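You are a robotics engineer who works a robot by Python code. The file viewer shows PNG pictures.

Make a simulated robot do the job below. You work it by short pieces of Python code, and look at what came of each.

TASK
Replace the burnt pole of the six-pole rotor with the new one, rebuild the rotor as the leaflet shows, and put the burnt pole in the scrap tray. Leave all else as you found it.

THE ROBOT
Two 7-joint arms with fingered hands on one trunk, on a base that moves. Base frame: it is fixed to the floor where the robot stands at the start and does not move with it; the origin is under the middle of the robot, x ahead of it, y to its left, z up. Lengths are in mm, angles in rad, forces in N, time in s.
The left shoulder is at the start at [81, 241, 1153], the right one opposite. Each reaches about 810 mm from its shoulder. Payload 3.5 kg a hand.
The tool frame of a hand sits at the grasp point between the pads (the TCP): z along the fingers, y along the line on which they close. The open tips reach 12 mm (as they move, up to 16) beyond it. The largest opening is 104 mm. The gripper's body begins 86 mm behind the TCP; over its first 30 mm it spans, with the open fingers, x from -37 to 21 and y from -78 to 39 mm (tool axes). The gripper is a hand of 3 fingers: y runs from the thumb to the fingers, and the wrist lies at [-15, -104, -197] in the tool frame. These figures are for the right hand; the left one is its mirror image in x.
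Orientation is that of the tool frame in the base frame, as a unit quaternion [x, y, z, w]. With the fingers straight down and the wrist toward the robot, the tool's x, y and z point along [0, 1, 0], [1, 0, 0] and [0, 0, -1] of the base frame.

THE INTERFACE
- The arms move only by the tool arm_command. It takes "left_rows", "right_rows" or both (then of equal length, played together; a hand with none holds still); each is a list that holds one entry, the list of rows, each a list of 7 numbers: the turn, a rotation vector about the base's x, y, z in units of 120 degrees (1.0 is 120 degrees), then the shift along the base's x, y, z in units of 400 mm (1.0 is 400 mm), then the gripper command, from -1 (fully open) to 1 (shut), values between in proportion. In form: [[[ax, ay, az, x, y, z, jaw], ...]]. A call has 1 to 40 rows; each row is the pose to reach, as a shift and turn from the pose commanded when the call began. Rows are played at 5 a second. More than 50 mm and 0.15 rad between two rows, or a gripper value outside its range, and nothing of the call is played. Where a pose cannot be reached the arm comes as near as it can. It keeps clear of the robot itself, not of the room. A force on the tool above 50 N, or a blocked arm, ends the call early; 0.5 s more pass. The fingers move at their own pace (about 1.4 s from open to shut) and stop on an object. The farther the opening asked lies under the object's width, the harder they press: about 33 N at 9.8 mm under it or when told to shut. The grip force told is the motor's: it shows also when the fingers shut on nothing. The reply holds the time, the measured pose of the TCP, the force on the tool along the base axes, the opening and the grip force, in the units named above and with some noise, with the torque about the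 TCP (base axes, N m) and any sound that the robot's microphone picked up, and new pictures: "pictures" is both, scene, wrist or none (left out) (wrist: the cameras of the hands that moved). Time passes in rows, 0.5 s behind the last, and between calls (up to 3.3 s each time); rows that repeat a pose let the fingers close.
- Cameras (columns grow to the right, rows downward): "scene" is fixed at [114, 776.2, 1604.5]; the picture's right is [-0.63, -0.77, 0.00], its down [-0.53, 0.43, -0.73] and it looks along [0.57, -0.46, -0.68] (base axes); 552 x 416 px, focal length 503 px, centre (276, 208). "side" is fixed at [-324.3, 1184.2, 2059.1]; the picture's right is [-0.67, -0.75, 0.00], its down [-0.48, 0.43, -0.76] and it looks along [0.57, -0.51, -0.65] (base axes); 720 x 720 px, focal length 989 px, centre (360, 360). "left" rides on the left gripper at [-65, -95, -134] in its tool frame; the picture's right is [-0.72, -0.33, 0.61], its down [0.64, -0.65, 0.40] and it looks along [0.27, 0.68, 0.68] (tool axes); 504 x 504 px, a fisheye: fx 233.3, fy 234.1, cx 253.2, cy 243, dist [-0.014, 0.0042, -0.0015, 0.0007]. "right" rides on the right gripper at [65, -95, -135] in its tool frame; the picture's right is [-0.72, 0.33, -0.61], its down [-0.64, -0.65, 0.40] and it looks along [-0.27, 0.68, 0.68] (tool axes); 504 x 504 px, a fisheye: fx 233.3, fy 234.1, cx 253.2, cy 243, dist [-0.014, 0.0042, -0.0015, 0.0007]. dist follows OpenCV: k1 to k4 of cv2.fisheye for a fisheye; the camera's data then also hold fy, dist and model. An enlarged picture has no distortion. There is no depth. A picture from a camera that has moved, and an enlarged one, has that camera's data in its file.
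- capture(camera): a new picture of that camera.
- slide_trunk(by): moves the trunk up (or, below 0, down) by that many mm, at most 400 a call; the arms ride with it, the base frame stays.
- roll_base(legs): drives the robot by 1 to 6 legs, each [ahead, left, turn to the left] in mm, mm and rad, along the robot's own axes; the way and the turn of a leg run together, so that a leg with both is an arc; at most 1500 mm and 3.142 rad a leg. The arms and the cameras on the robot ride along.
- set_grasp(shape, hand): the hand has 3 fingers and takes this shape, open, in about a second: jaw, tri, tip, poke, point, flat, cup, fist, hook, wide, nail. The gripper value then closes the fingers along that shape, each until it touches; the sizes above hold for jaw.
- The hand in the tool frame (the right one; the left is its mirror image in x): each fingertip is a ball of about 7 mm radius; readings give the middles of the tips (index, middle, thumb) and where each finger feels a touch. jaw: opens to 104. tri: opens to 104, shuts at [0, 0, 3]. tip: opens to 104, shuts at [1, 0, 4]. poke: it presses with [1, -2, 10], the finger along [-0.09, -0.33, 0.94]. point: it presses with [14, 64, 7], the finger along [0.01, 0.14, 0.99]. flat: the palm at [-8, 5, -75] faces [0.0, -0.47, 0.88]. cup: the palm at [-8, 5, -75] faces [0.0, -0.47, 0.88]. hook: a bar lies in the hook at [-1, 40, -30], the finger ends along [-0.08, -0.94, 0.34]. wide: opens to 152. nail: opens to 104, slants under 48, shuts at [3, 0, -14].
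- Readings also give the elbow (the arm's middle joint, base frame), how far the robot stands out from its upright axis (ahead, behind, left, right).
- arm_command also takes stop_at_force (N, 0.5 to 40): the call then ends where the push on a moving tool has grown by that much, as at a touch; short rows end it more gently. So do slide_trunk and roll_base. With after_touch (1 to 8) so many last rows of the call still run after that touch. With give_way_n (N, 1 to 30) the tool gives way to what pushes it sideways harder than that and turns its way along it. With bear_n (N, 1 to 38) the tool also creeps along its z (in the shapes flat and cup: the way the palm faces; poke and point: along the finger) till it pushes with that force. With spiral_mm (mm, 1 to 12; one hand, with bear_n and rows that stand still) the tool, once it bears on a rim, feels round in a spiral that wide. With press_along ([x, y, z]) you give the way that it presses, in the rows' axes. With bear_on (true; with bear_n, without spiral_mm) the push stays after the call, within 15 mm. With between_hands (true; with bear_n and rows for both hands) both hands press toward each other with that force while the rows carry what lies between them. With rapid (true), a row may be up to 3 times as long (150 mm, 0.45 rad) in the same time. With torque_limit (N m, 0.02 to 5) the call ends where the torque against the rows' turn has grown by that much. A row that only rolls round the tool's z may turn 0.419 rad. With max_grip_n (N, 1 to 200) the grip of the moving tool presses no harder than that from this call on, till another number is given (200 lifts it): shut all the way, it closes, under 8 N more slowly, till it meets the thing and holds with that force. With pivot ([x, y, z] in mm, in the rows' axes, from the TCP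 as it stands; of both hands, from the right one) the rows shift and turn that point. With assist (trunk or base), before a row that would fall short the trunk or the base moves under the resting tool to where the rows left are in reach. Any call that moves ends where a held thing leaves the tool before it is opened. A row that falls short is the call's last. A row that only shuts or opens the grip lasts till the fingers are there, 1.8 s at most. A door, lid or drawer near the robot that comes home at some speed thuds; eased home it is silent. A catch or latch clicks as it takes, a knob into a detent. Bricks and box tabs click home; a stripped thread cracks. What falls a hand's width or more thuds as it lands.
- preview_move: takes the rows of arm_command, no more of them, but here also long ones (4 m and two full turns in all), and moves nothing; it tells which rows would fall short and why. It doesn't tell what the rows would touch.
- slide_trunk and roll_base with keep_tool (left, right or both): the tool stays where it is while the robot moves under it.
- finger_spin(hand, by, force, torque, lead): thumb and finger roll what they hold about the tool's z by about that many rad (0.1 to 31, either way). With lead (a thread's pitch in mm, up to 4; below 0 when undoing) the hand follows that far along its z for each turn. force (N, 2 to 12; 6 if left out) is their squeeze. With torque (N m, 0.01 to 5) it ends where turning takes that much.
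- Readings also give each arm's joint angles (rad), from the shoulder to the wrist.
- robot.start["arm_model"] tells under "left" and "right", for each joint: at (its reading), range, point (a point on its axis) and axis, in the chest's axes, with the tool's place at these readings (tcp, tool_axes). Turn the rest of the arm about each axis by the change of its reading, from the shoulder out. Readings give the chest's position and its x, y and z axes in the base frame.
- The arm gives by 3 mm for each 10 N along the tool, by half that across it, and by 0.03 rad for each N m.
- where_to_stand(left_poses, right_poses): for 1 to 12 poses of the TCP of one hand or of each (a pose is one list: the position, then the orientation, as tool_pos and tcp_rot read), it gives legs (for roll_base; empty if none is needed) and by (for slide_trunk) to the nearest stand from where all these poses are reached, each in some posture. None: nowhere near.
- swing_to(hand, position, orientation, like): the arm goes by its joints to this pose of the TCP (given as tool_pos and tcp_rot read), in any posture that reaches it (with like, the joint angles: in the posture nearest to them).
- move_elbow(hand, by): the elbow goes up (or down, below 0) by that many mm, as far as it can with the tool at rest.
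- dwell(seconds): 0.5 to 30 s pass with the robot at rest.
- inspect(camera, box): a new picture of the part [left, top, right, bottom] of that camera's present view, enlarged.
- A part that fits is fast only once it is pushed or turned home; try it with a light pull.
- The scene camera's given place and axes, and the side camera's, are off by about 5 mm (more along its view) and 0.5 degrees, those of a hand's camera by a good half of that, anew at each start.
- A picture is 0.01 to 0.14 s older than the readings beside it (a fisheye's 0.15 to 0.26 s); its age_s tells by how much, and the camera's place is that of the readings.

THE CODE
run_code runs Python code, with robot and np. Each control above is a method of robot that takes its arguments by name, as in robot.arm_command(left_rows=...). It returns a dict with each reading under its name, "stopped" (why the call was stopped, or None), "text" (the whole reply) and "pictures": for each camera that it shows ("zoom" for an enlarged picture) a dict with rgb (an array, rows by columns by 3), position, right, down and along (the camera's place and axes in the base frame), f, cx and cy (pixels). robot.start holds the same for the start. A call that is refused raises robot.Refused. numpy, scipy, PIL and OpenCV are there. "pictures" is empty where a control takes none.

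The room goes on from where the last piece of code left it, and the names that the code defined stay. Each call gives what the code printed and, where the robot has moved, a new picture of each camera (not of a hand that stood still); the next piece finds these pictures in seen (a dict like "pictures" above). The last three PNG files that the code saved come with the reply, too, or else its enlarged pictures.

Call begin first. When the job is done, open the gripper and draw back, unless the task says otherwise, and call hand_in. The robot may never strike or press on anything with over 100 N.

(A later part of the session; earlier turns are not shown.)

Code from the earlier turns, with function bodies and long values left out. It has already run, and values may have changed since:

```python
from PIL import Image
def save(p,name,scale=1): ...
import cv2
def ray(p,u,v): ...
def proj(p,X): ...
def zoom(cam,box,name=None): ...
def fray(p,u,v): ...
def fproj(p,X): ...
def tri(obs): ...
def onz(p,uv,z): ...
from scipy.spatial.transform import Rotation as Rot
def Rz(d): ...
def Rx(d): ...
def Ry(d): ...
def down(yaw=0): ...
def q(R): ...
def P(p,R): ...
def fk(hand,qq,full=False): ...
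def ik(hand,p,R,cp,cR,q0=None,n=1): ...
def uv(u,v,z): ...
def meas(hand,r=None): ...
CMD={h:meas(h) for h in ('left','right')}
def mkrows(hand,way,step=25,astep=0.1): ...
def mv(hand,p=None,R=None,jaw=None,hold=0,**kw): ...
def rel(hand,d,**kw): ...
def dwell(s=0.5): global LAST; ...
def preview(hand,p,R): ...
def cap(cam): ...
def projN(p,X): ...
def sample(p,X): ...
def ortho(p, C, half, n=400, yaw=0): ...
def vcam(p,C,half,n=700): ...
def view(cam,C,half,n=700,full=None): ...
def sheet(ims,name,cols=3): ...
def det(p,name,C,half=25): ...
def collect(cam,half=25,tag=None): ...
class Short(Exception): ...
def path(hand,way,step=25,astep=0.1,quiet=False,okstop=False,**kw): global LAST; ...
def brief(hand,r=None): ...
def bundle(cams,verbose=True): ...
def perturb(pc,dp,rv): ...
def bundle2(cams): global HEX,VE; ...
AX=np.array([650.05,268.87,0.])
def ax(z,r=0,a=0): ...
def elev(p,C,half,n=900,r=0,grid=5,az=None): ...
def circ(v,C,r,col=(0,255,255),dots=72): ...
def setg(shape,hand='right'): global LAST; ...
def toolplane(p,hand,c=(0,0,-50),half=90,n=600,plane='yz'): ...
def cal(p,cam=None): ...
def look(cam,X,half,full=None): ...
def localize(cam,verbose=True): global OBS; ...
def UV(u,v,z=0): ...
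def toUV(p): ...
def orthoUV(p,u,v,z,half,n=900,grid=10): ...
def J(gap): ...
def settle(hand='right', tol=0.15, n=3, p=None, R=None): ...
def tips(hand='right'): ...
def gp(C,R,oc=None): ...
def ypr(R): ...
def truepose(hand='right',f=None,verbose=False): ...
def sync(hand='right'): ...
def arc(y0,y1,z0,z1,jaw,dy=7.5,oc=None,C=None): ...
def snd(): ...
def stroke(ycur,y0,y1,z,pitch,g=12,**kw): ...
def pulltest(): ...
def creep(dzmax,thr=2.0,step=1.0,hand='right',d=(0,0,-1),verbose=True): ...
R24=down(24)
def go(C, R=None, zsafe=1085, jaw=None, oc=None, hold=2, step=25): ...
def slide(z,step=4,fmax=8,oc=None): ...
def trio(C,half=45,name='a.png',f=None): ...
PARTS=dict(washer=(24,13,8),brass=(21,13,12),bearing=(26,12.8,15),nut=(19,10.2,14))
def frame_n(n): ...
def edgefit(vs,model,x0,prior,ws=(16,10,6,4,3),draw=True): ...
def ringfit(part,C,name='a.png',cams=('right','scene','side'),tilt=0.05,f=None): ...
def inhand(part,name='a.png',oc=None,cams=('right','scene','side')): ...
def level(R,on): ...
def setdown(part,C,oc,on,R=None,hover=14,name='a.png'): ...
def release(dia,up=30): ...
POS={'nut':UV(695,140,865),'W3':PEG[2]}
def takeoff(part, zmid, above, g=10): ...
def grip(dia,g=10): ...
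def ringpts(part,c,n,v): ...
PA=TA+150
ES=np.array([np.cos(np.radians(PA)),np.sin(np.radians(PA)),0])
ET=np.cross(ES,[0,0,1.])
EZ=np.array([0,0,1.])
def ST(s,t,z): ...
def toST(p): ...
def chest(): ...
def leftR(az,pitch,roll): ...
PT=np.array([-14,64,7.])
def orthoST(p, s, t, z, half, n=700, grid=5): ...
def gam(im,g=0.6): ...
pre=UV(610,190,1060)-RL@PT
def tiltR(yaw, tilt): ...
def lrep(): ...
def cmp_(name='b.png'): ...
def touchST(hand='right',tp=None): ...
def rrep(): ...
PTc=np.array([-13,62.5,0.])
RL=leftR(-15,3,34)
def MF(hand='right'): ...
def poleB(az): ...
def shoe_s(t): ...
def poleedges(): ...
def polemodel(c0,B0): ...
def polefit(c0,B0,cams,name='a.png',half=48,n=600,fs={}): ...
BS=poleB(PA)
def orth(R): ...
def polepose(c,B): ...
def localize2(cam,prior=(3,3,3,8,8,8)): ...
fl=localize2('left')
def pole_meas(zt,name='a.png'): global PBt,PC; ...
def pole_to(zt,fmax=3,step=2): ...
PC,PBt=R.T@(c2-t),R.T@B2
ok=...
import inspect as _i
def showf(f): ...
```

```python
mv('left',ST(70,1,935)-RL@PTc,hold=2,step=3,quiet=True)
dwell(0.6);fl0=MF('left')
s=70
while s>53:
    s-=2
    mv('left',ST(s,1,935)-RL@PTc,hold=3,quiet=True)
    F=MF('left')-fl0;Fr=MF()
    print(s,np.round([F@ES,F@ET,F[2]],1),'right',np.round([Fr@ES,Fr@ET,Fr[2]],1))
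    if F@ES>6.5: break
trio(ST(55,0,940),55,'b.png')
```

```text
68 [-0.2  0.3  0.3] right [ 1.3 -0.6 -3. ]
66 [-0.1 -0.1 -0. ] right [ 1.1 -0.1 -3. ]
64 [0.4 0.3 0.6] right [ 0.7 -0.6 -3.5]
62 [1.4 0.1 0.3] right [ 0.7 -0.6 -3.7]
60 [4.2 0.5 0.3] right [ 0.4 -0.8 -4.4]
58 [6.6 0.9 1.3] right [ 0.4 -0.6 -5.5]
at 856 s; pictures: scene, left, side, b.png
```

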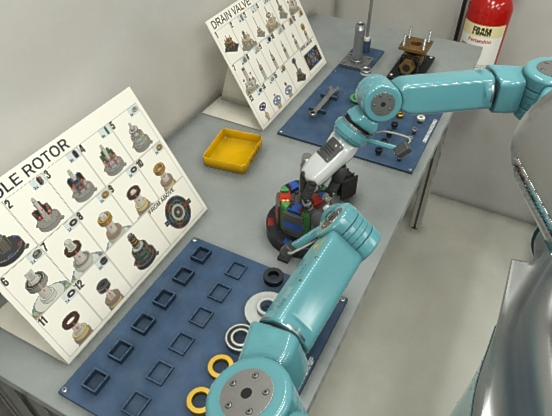

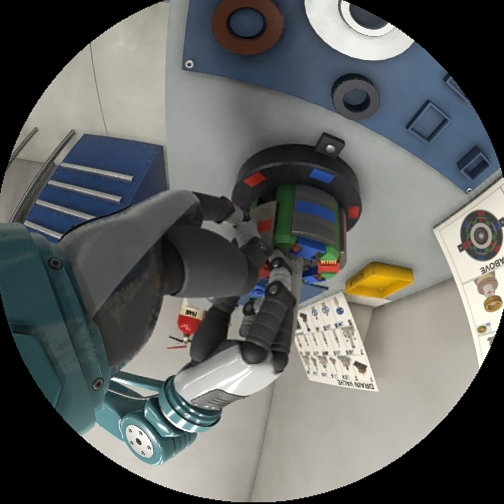

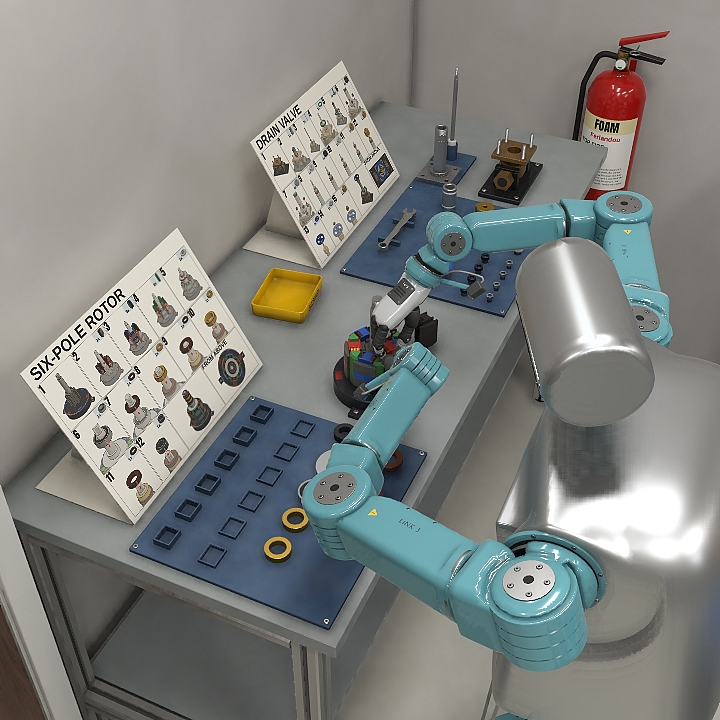

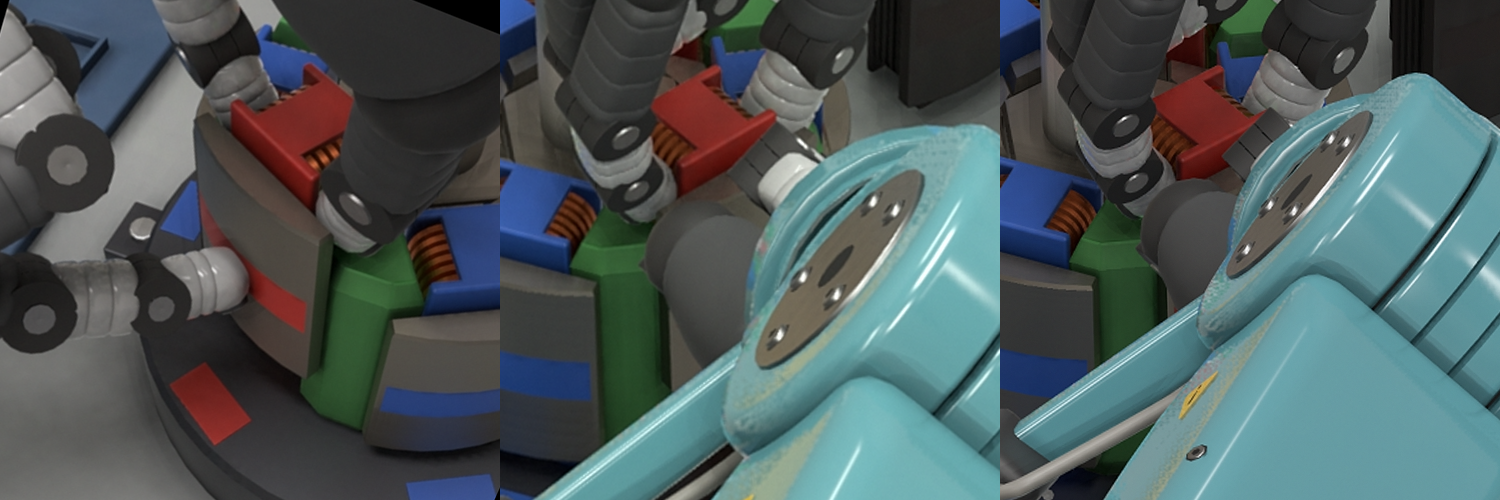

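```python
for k in range(4):
    rel('left',EZ*1.5-ES*0.3,hold=3,quiet=True)
    F=MF('left')-fl0;Fr=MF()
    print(toST(CMD['left'][0]+RL@PTc).round(1),np.round([F@ES,F@ET,F[2]],1),'right',np.round([Fr@ES,Fr@ET,Fr[2]],1))
    if F[2]<-2: break
mv('right',jaw=J(33),hold=5)
F=MF('left')-fl0;print(np.round([F@ES,F@ET,F[2]],1),snd())
trio(ST(55,0,940),55,'b.png')
```

```text
[ 57.7   1.  936.5] [ 6.8  0.6 -0.2] right [-0.2 -0.4 -4.8]
[ 57.4   1.  938. ] [ 8.3  1.1 -1. ] right [-0.6 -0.6 -4.2]
[ 57.1   1.  939.5] [ 8.2  0.2 -2.3] right [-1.  -0.4 -3.2]
t861.4 right p[609.1 274.1 963. ] ypr[82.2 -0.3 -7.1] F[-0.9, -0.6, 0.9] mF[0.57, -0.33, -0.3] M[0.03, -0.03, 0.04] gap30.9 grip0.1 stop:None
[ 8.1  0.6 -2.5] []
at 861 s; pictures: scene, right, left, side, b.png
```

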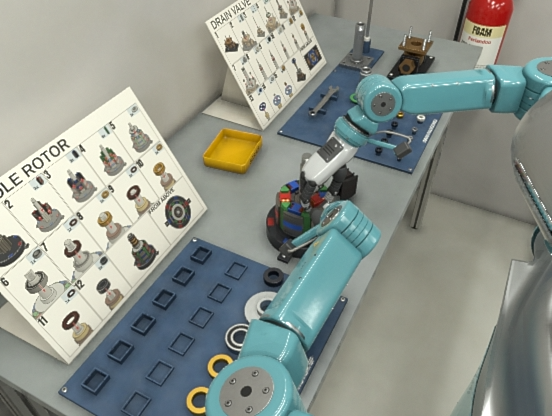

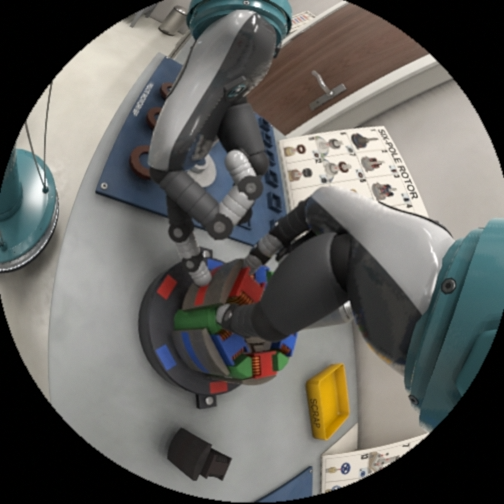

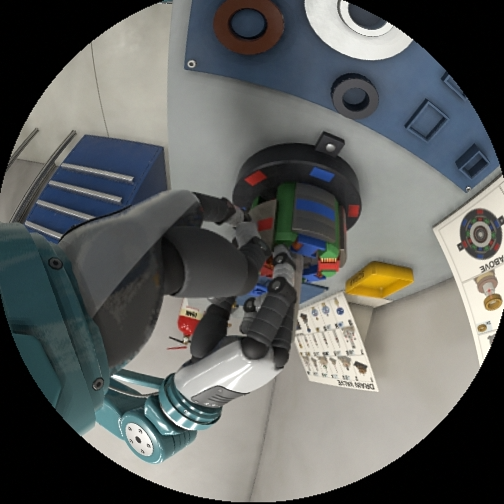

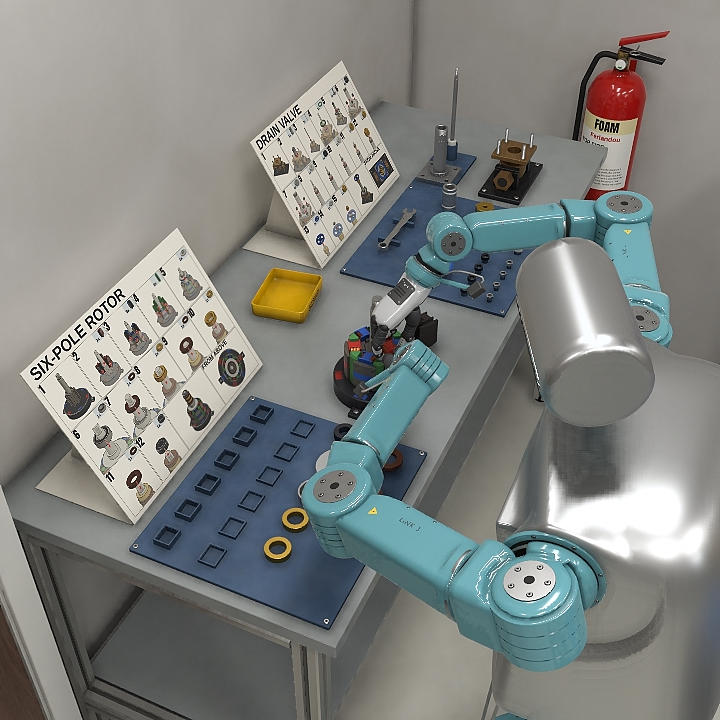

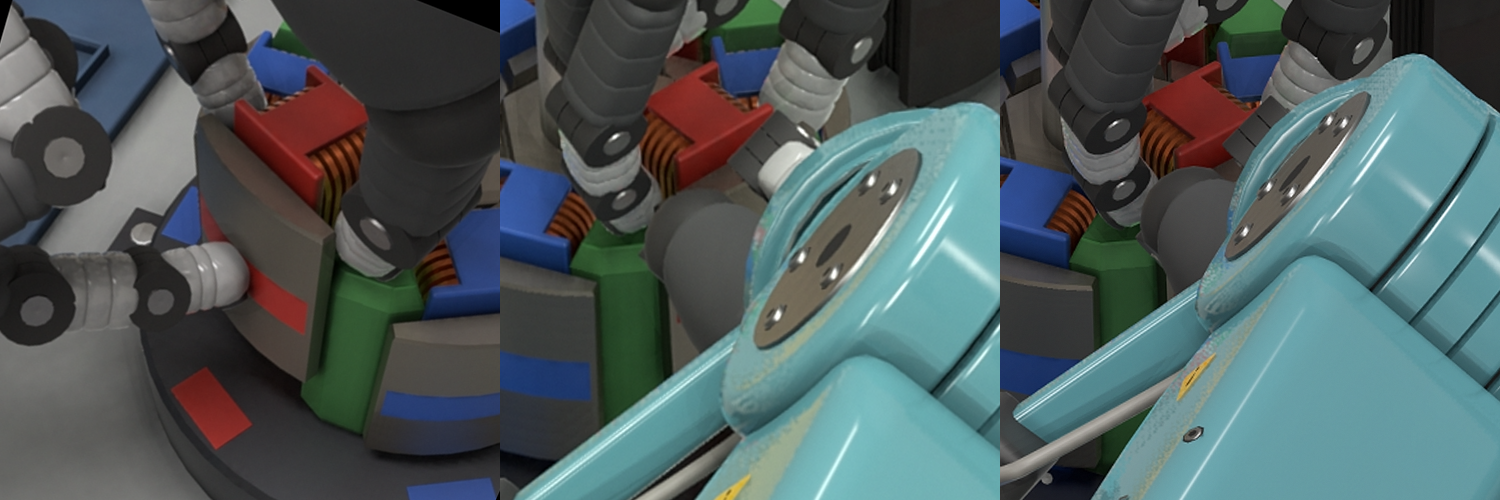

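```python
rel('right',[0,0,25],step=5,hold=1,quiet=True)
z=939.5;s=57.1
for k in range(9):
    z-=3;s=min(s+0.3,59.5)
    mv('left',ST(s,1,z)-RL@PTc,hold=3,step=1.5,quiet=True)
    F=MF('left')-fl0
    print(s,z,np.round([F@ES,F@ET,F[2]],1),snd())
    if z<914 or F[2]>3.5: break
c,B,vs=polefit(ST(39.7,0,951),BS,('right',),fs=dict(right=localize('right',False)),name='a.png')
trio(ST(55,0,930),55,'b.png')
```

```text
57.4 936.5 [ 9.  -0.1 -1. ] []
57.699999999999996 933.5 [ 6.8 -0.6 -1.1] []
57.99999999999999 930.5 [ 7.8  0.4 -1.2] []
58.29999999999999 927.5 [ 7.7  0.6 -0.7] []
58.59999999999999 924.5 [ 6.2  0.3 -1.3] []
58.899999999999984 921.5 [ 5.4  0.4 -1.2] []
59.19999999999998 918.5 [ 5.7  0.2 -0. ] []
59.49999999999998 915.5 [6.6 0.4 2.3] []
59.5 912.5 [4.7 0.3 2.2] []
pole d(s,t,z) [ 0.52 -0.8   1.27] rot about s,t,z [-0.62 -0.64  0.36] q 0.86
at 876 s; pictures: scene, right, left, side, a.png, b.png
```

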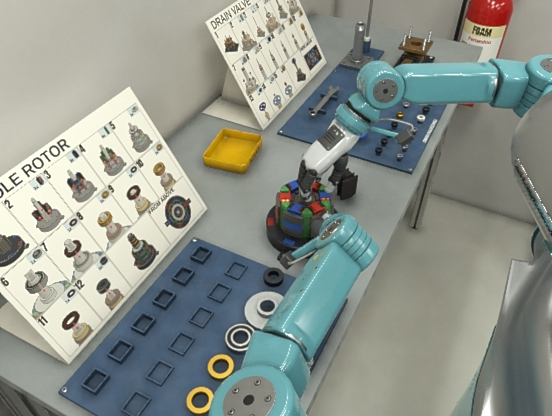

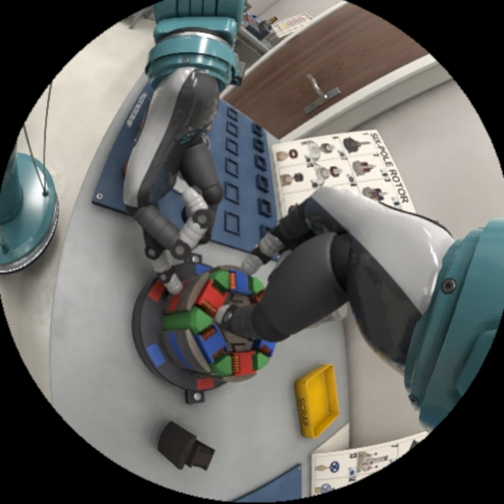

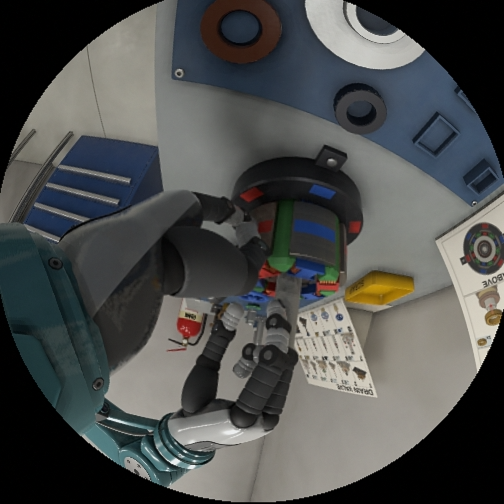

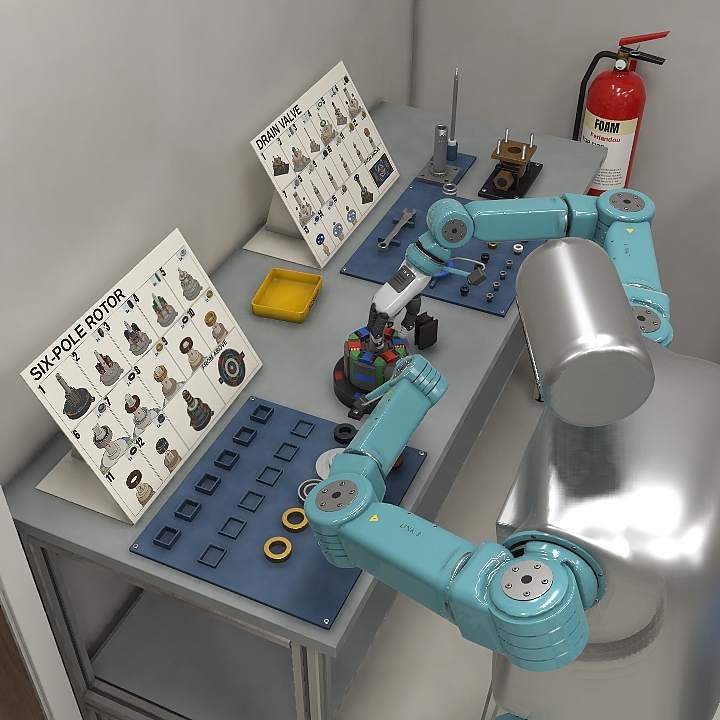

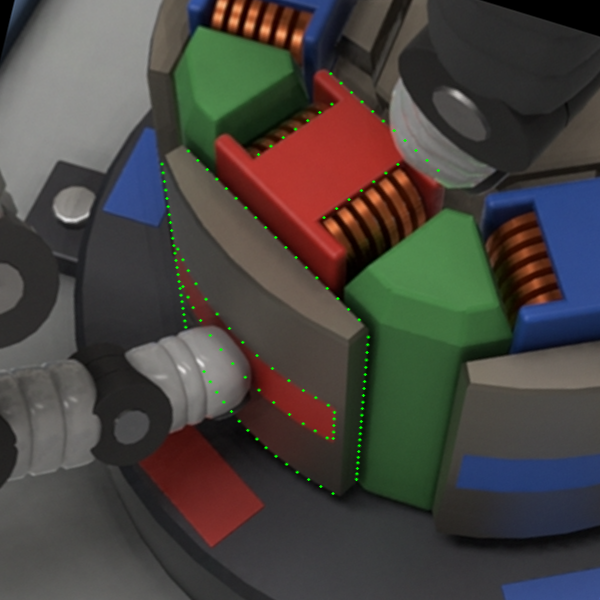

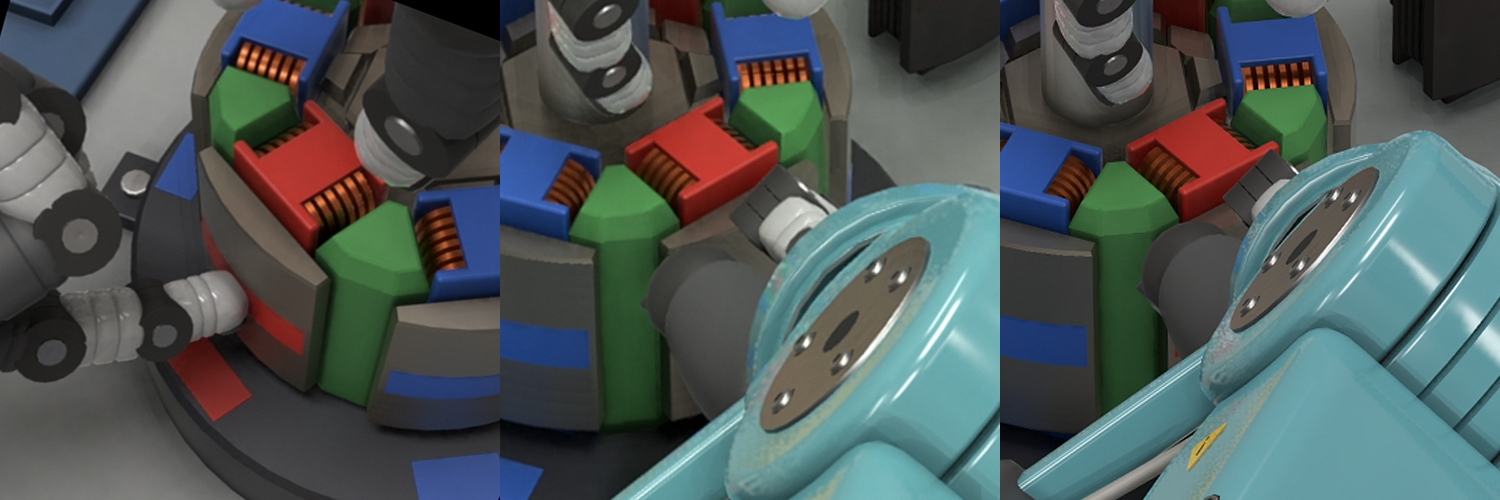

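```python
mv('left',ST(70,3,915)-RL@PTc,step=4,hold=1,quiet=True)
mv('left',ST(115,10,925)-RL@PTc,step=10,hold=2,quiet=True)
print(snd())
c,B,vs=polefit(ST(39.7,0,950),BS,('right','scene','side'),fs=dict(right=localize('right',False)),name='a.png')
cmp_('b.png')
```

```text
[]
pole d(s,t,z) [ 0.35 -0.3   1.01] rot about s,t,z [ 0.9  -0.53  1.  ] q 0.65
at 878 s; pictures: scene, left, side, a.png, b.png
```

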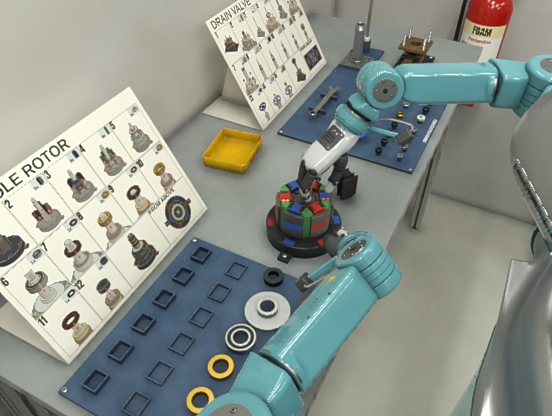

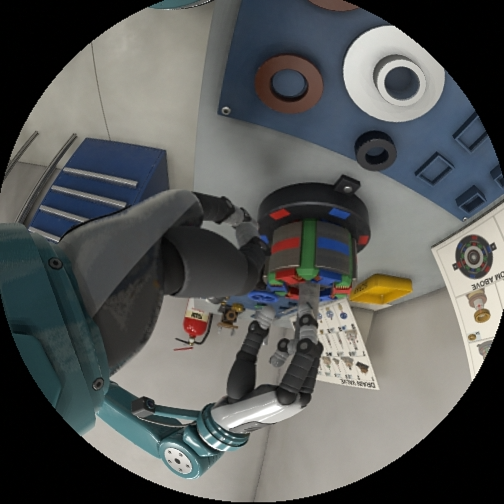

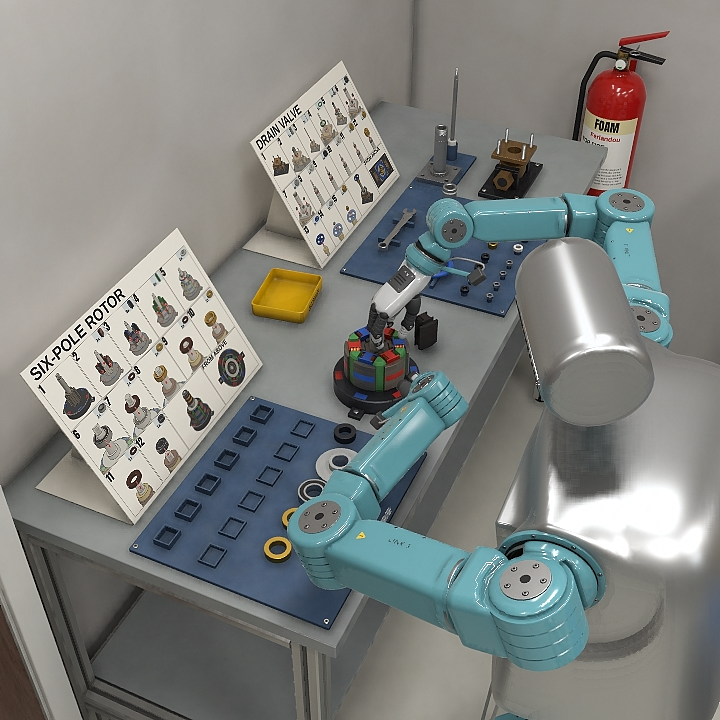

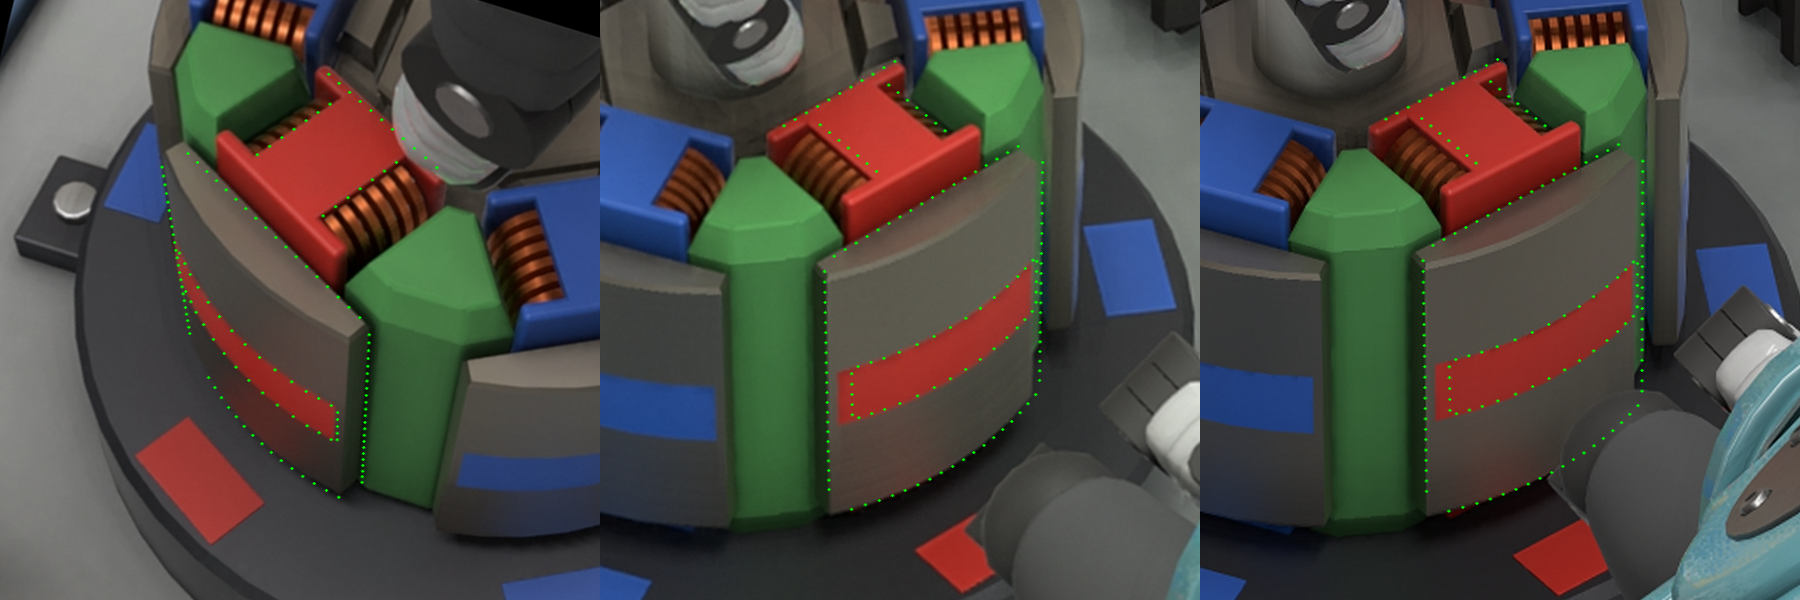

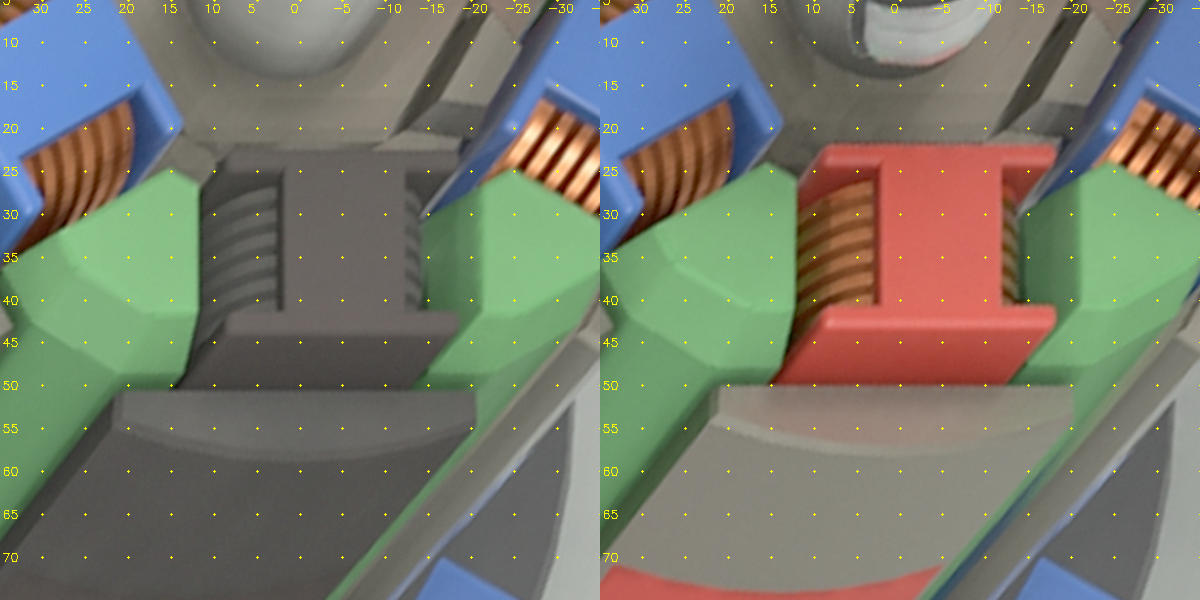

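```python
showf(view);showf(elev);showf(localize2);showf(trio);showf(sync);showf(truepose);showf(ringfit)
pl=view('left',ST(40,10,920),60,900)
Image.fromarray(pl['rgb']).rotate(180).save('a.png')
```

```text
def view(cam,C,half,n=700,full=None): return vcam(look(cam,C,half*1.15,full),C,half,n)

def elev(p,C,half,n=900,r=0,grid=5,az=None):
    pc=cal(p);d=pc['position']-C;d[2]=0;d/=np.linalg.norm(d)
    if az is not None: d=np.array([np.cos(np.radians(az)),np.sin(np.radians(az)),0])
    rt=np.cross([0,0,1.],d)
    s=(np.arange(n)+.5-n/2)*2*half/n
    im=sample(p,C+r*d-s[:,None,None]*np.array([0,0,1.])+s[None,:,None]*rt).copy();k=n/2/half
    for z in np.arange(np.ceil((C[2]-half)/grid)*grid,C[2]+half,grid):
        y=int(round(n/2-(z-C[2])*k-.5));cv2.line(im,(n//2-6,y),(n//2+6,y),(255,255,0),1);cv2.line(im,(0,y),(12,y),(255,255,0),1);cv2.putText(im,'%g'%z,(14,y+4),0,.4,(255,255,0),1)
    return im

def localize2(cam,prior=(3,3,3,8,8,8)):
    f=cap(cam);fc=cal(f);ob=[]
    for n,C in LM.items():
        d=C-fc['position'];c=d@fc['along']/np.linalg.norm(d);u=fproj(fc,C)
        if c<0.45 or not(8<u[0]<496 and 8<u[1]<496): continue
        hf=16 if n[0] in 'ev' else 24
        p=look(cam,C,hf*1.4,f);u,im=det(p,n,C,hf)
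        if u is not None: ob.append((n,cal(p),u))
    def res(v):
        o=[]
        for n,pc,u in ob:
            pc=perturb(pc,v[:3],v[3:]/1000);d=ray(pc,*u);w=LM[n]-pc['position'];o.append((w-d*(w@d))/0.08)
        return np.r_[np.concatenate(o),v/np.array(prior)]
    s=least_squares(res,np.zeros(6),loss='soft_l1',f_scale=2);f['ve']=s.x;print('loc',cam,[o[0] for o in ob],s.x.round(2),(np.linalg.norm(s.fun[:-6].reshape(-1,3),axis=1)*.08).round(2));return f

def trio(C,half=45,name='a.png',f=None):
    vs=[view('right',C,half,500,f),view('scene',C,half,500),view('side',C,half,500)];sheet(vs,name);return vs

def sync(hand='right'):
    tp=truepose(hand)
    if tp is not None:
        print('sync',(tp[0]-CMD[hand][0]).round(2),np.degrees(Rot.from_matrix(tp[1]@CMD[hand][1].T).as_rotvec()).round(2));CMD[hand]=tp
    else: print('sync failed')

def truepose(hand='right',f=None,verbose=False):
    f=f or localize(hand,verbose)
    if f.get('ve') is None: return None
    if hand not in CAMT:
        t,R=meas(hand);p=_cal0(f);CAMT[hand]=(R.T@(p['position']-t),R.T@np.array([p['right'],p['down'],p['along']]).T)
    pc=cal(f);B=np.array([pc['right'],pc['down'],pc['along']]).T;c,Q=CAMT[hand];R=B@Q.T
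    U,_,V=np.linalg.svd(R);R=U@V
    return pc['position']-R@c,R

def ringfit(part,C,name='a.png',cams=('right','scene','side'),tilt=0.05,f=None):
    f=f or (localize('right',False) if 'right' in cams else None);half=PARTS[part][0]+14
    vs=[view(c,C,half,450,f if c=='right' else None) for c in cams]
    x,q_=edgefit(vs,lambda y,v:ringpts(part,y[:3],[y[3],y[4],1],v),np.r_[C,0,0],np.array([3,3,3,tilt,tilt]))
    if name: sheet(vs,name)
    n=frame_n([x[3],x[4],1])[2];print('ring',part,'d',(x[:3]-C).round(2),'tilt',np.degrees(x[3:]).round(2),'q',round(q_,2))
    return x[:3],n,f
at 878 s; pictures: a.png
```

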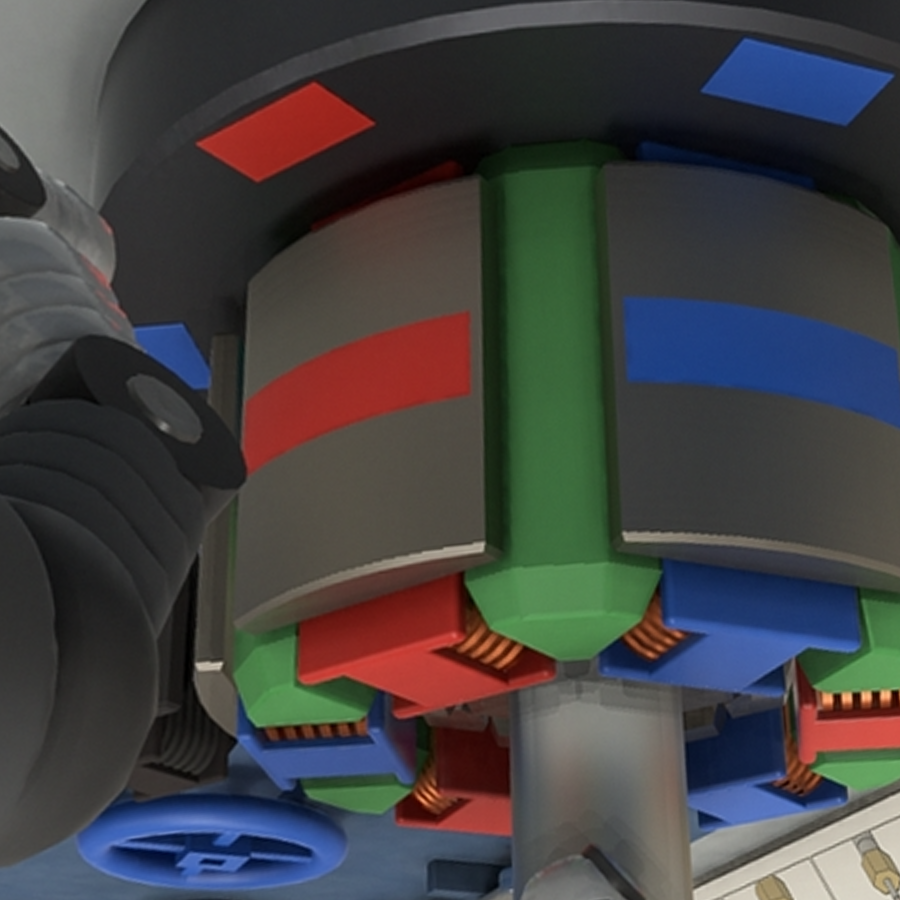

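```python
def unwrap(p,a0,a1,z0=880,z1=955,r=57.8,k=8):
    a=np.arange(a0,a1,np.degrees(1/k/r));z=np.arange(z1,z0,-1/k)
    P=np.zeros((len(z),len(a),3));P[...,0]=AX[0]+r*np.cos(np.radians(a))[None];P[...,1]=AX[1]+r*np.sin(np.radians(a))[None];P[...,2]=z[:,None]
    im=sample(p,P).copy()
    for zz in range(z0+5,z1,5):
        y=int(round((z1-zz)*k));im[y,::6]=(255,255,0);cv2.putText(im,str(zz),(2,y-2),0,.4,(255,255,0),1)
    return im
fL=localize2('left')
pl=look('left',ST(40,15,920),75,fL)
ps=look('scene',ST(40,15,920),75)
Image.fromarray(np.vstack([unwrap(pl,PA-85,PA+25),unwrap(ps,PA-85,PA+25)])).save('a.png')
```

```text
loc left ['eFR', 'eBR', 'b0', 'r1', 'r5'] [-1.6  -3.57  0.08  5.92 -2.67 -1.88] [0.03 0.02 0.03 0.03 0.04]
at 878 s; pictures: a.png
```

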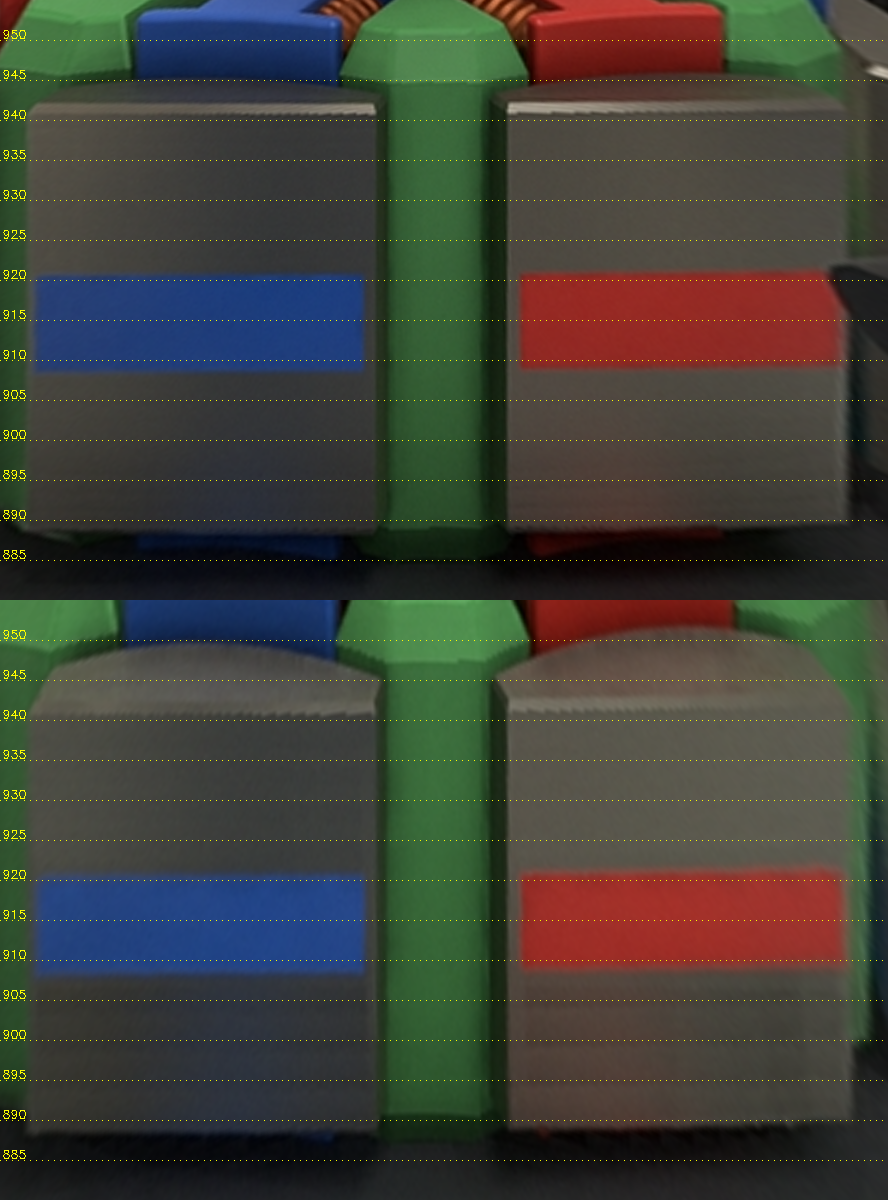

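```python
r=mv('right',CMD['right'][0]+ES*3+EZ*100,step=15,quiet=True,stop_at_force=5,hold=1);print(r['stopped'])
mv('right',UV(640,-40,1100),step=20,quiet=True,hold=1)
r=mv('left',ST(105,10,1000)-RL@PT,step=15,hold=1,stop_at_force=5)
print(pre, UV(610,190,1060)-RL@PT)
r=mv('left',UV(610,190,1060)-RL@PT,step=20,hold=2,stop_at_force=5)
print(snd())
```

```text
None
t887.4 left p[ 549.7  315.2 1061.3] ypr[-109.1   55.8   85. ] F[-0.3, 0.3, 0.5] mFNone M[0.03, -0.01, 0.0] gap95.9 grip0.1 stop:None
[ 501.843  454.954 1110.63 ] [ 487.029  440.891 1121.17 ]
t894.0 left p[ 488.1  439.5 1121. ] ypr[-109.3   56.    84.8] F[0.6, -0.2, 0.4] mF[0.58, -0.01, -0.01] M[0.01, -0.01, -0.02] gap95.9 grip0.0 stop:None
[]
at 894 s; pictures: scene, right, left, side
```

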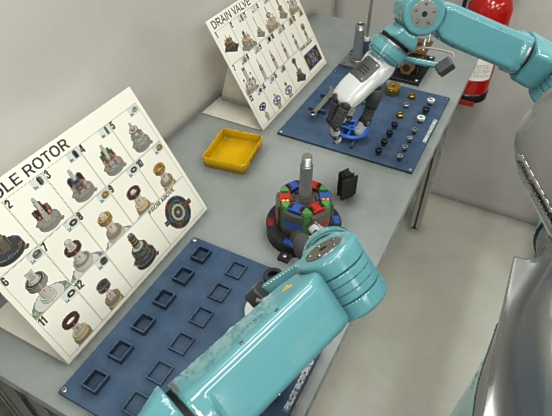

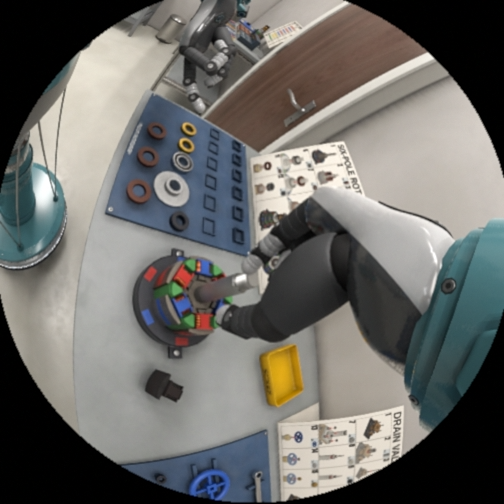

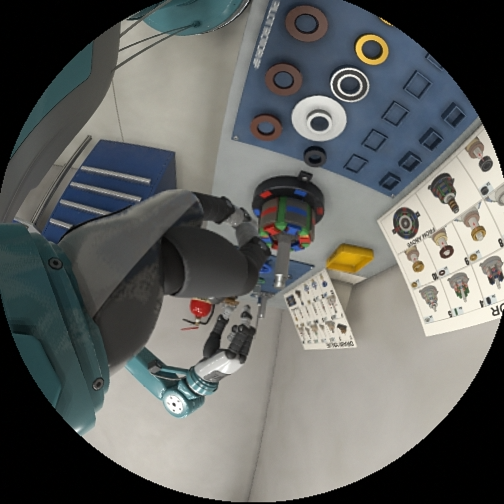

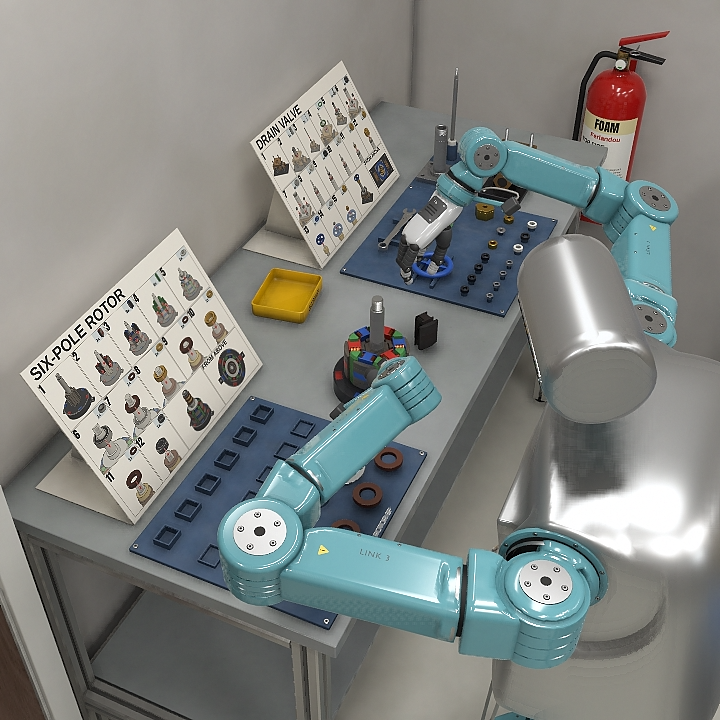

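```python
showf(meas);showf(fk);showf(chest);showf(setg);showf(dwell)
LAST=robot.slide_trunk(by=150);print(LAST['stopped'],LAST['chest position'])
for h in ('left','right'): CMD[h]=meas(h);print(h,CMD[h][0])
print(LAST['left_joint angles'],LAST['left_elbow'],LAST['right_elbow'])
```

```text
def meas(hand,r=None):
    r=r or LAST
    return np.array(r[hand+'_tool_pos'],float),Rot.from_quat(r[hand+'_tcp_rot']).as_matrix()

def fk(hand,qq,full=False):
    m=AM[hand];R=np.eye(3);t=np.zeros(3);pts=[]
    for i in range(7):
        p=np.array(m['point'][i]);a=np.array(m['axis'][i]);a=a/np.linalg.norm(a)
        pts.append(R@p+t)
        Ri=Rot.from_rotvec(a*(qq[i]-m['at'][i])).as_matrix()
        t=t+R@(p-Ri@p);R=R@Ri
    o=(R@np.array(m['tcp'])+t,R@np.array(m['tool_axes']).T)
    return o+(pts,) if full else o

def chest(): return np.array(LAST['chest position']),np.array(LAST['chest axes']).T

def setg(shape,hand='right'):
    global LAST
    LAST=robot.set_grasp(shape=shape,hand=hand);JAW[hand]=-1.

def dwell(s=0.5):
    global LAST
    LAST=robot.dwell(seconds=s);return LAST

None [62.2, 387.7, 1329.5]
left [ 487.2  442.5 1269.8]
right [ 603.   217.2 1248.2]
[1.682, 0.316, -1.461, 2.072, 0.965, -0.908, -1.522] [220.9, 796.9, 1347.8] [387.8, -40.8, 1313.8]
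at 896 s; pictures: scene, right, left, side
```

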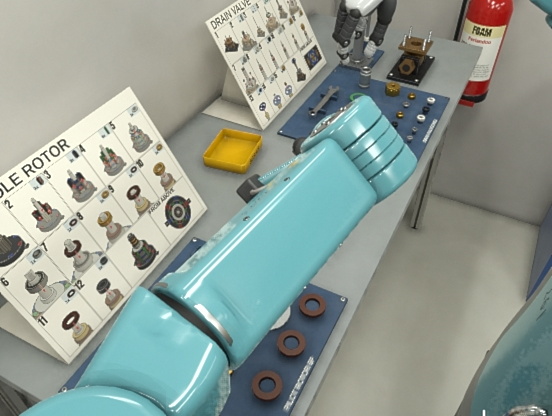

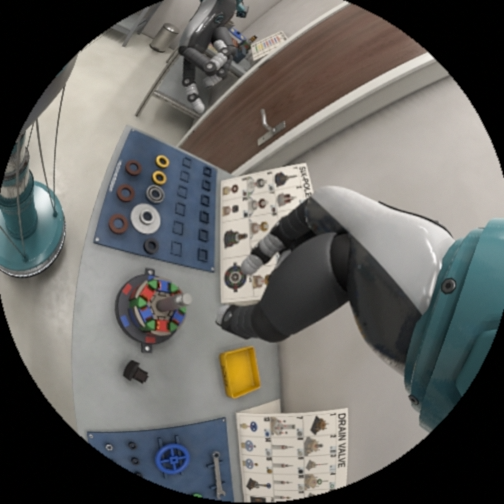

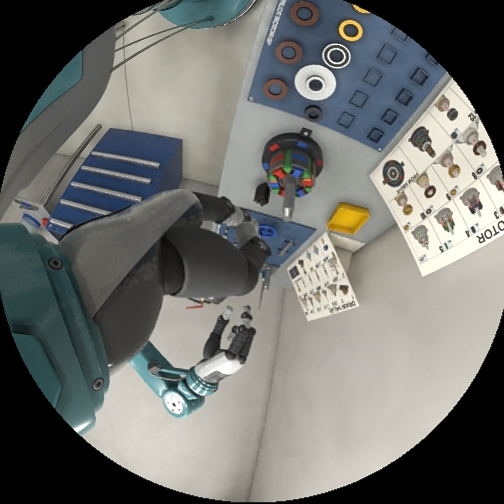

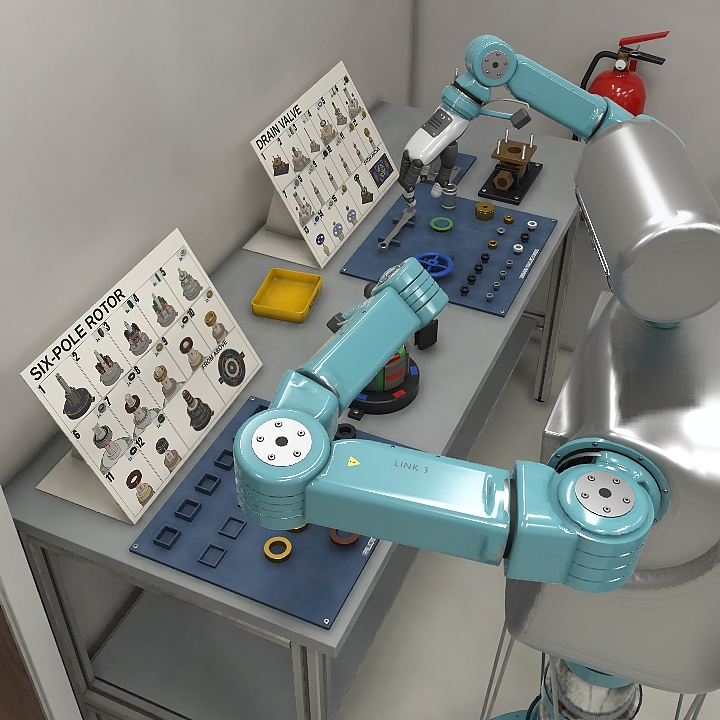

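```python
cp,cR=chest();q0=np.array(LAST['left_joint angles']);q1=np.array([0.035,1.0,0.869,2.258,1.265,-1.838,0.223])
for a in np.linspace(0,1,9):
    t,R,pts=fk('left',q0+(q1-q0)*a,True)
    W=lambda x:cp+cR@x
    print(round(a,2),'tcp',toUV(W(t)).round(),'elbow',toUV(W(pts[3])).round(),'wrist',toUV(W(pts[5])).round())
t,R=fk('left',q1);print(W(t),Rot.from_matrix(cR@R@down(24.4).T).as_rotvec())
```

```text
0.0 tcp [ 622.  211. 1271.] elbow [ 520.  644. 1349.] wrist [ 500.  366. 1376.]
0.12 tcp [ 646.  258. 1296.] elbow [ 511.  671. 1298.] wrist [ 517.  410. 1398.]
0.25 tcp [ 672.  330. 1301.] elbow [ 490.  699. 1250.] wrist [ 536.  471. 1407.]
0.38 tcp [ 688.  416. 1287.] elbow [ 458.  726. 1210.] wrist [ 546.  543. 1403.]
0.5 tcp [ 686.  509. 1262.] elbow [ 418.  754. 1180.] wrist [ 540.  618. 1392.]
0.62 tcp [ 662.  599. 1237.] elbow [ 372.  779. 1162.] wrist [ 517.  688. 1382.]
0.75 tcp [ 621.  680. 1220.] elbow [ 324.  802. 1157.] wrist [ 481.  745. 1381.]
0.88 tcp [ 570.  746. 1216.] elbow [ 278.  822. 1164.] wrist [ 437.  786. 1392.]
1.0 tcp [ 516.  795. 1229.] elbow [ 237.  838. 1184.] wrist [ 392.  807. 1415.]
[ 158.222  934.364 1228.68 ] [ 0.042 -0.09   0.001]
at 896 s; pictures: none, as the robot has not moved
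```

```python
LAST=robot.swing_to(hand='left',position=[165,938,1210],orientation=list(map(float,q(down(24.4)))),like=list(q1))
print(LAST['stopped'],LAST['left_tool_pos'],LAST['left_joint angles'],snd())
CMD['left']=meas('left');CMD['right']=meas('right')
setg('jaw','left');setg('jaw','right')
print(POS, PARTS)
preview('right',gp(ax(1120),R24),R24)
```

```text
None [165.4, 938.8, 1209.1] [-0.26, 1.169, 0.927, 2.201, 1.347, -1.651, 0.298] []
{'nut': array([582.309, 404.402, 865.   ]), 'W3': array([417.605, 549.543, 871.   ]), 'B2': array([464.94 , 642.689, 864.776]), 'W2': array([451.061, 472.076, 871.116]), 'B1': array([492.288, 586.037, 863.828]), 'W1': array([486.246, 392.873, 870.581]), 'bearing': array([514.142, 530.161, 864.04 ]), 'plate': array([533.286, 457.286, 861.   ])} {'washer': (24, 13, 8), 'brass': (21, 13, 12), 'bearing': (26, 12.8, 15), 'nut': (19, 10.2, 14), 'plate': (40.8, 13, 6)}
every row is in reach
right fingertips at the last pose, as now bent (base frame): [[697.0, 298.0, 1119.0], [704.0, 284.0, 1119.0], [595.0, 247.0, 1121.0]]
at 902 s; pictures: scene, right, left, side
```

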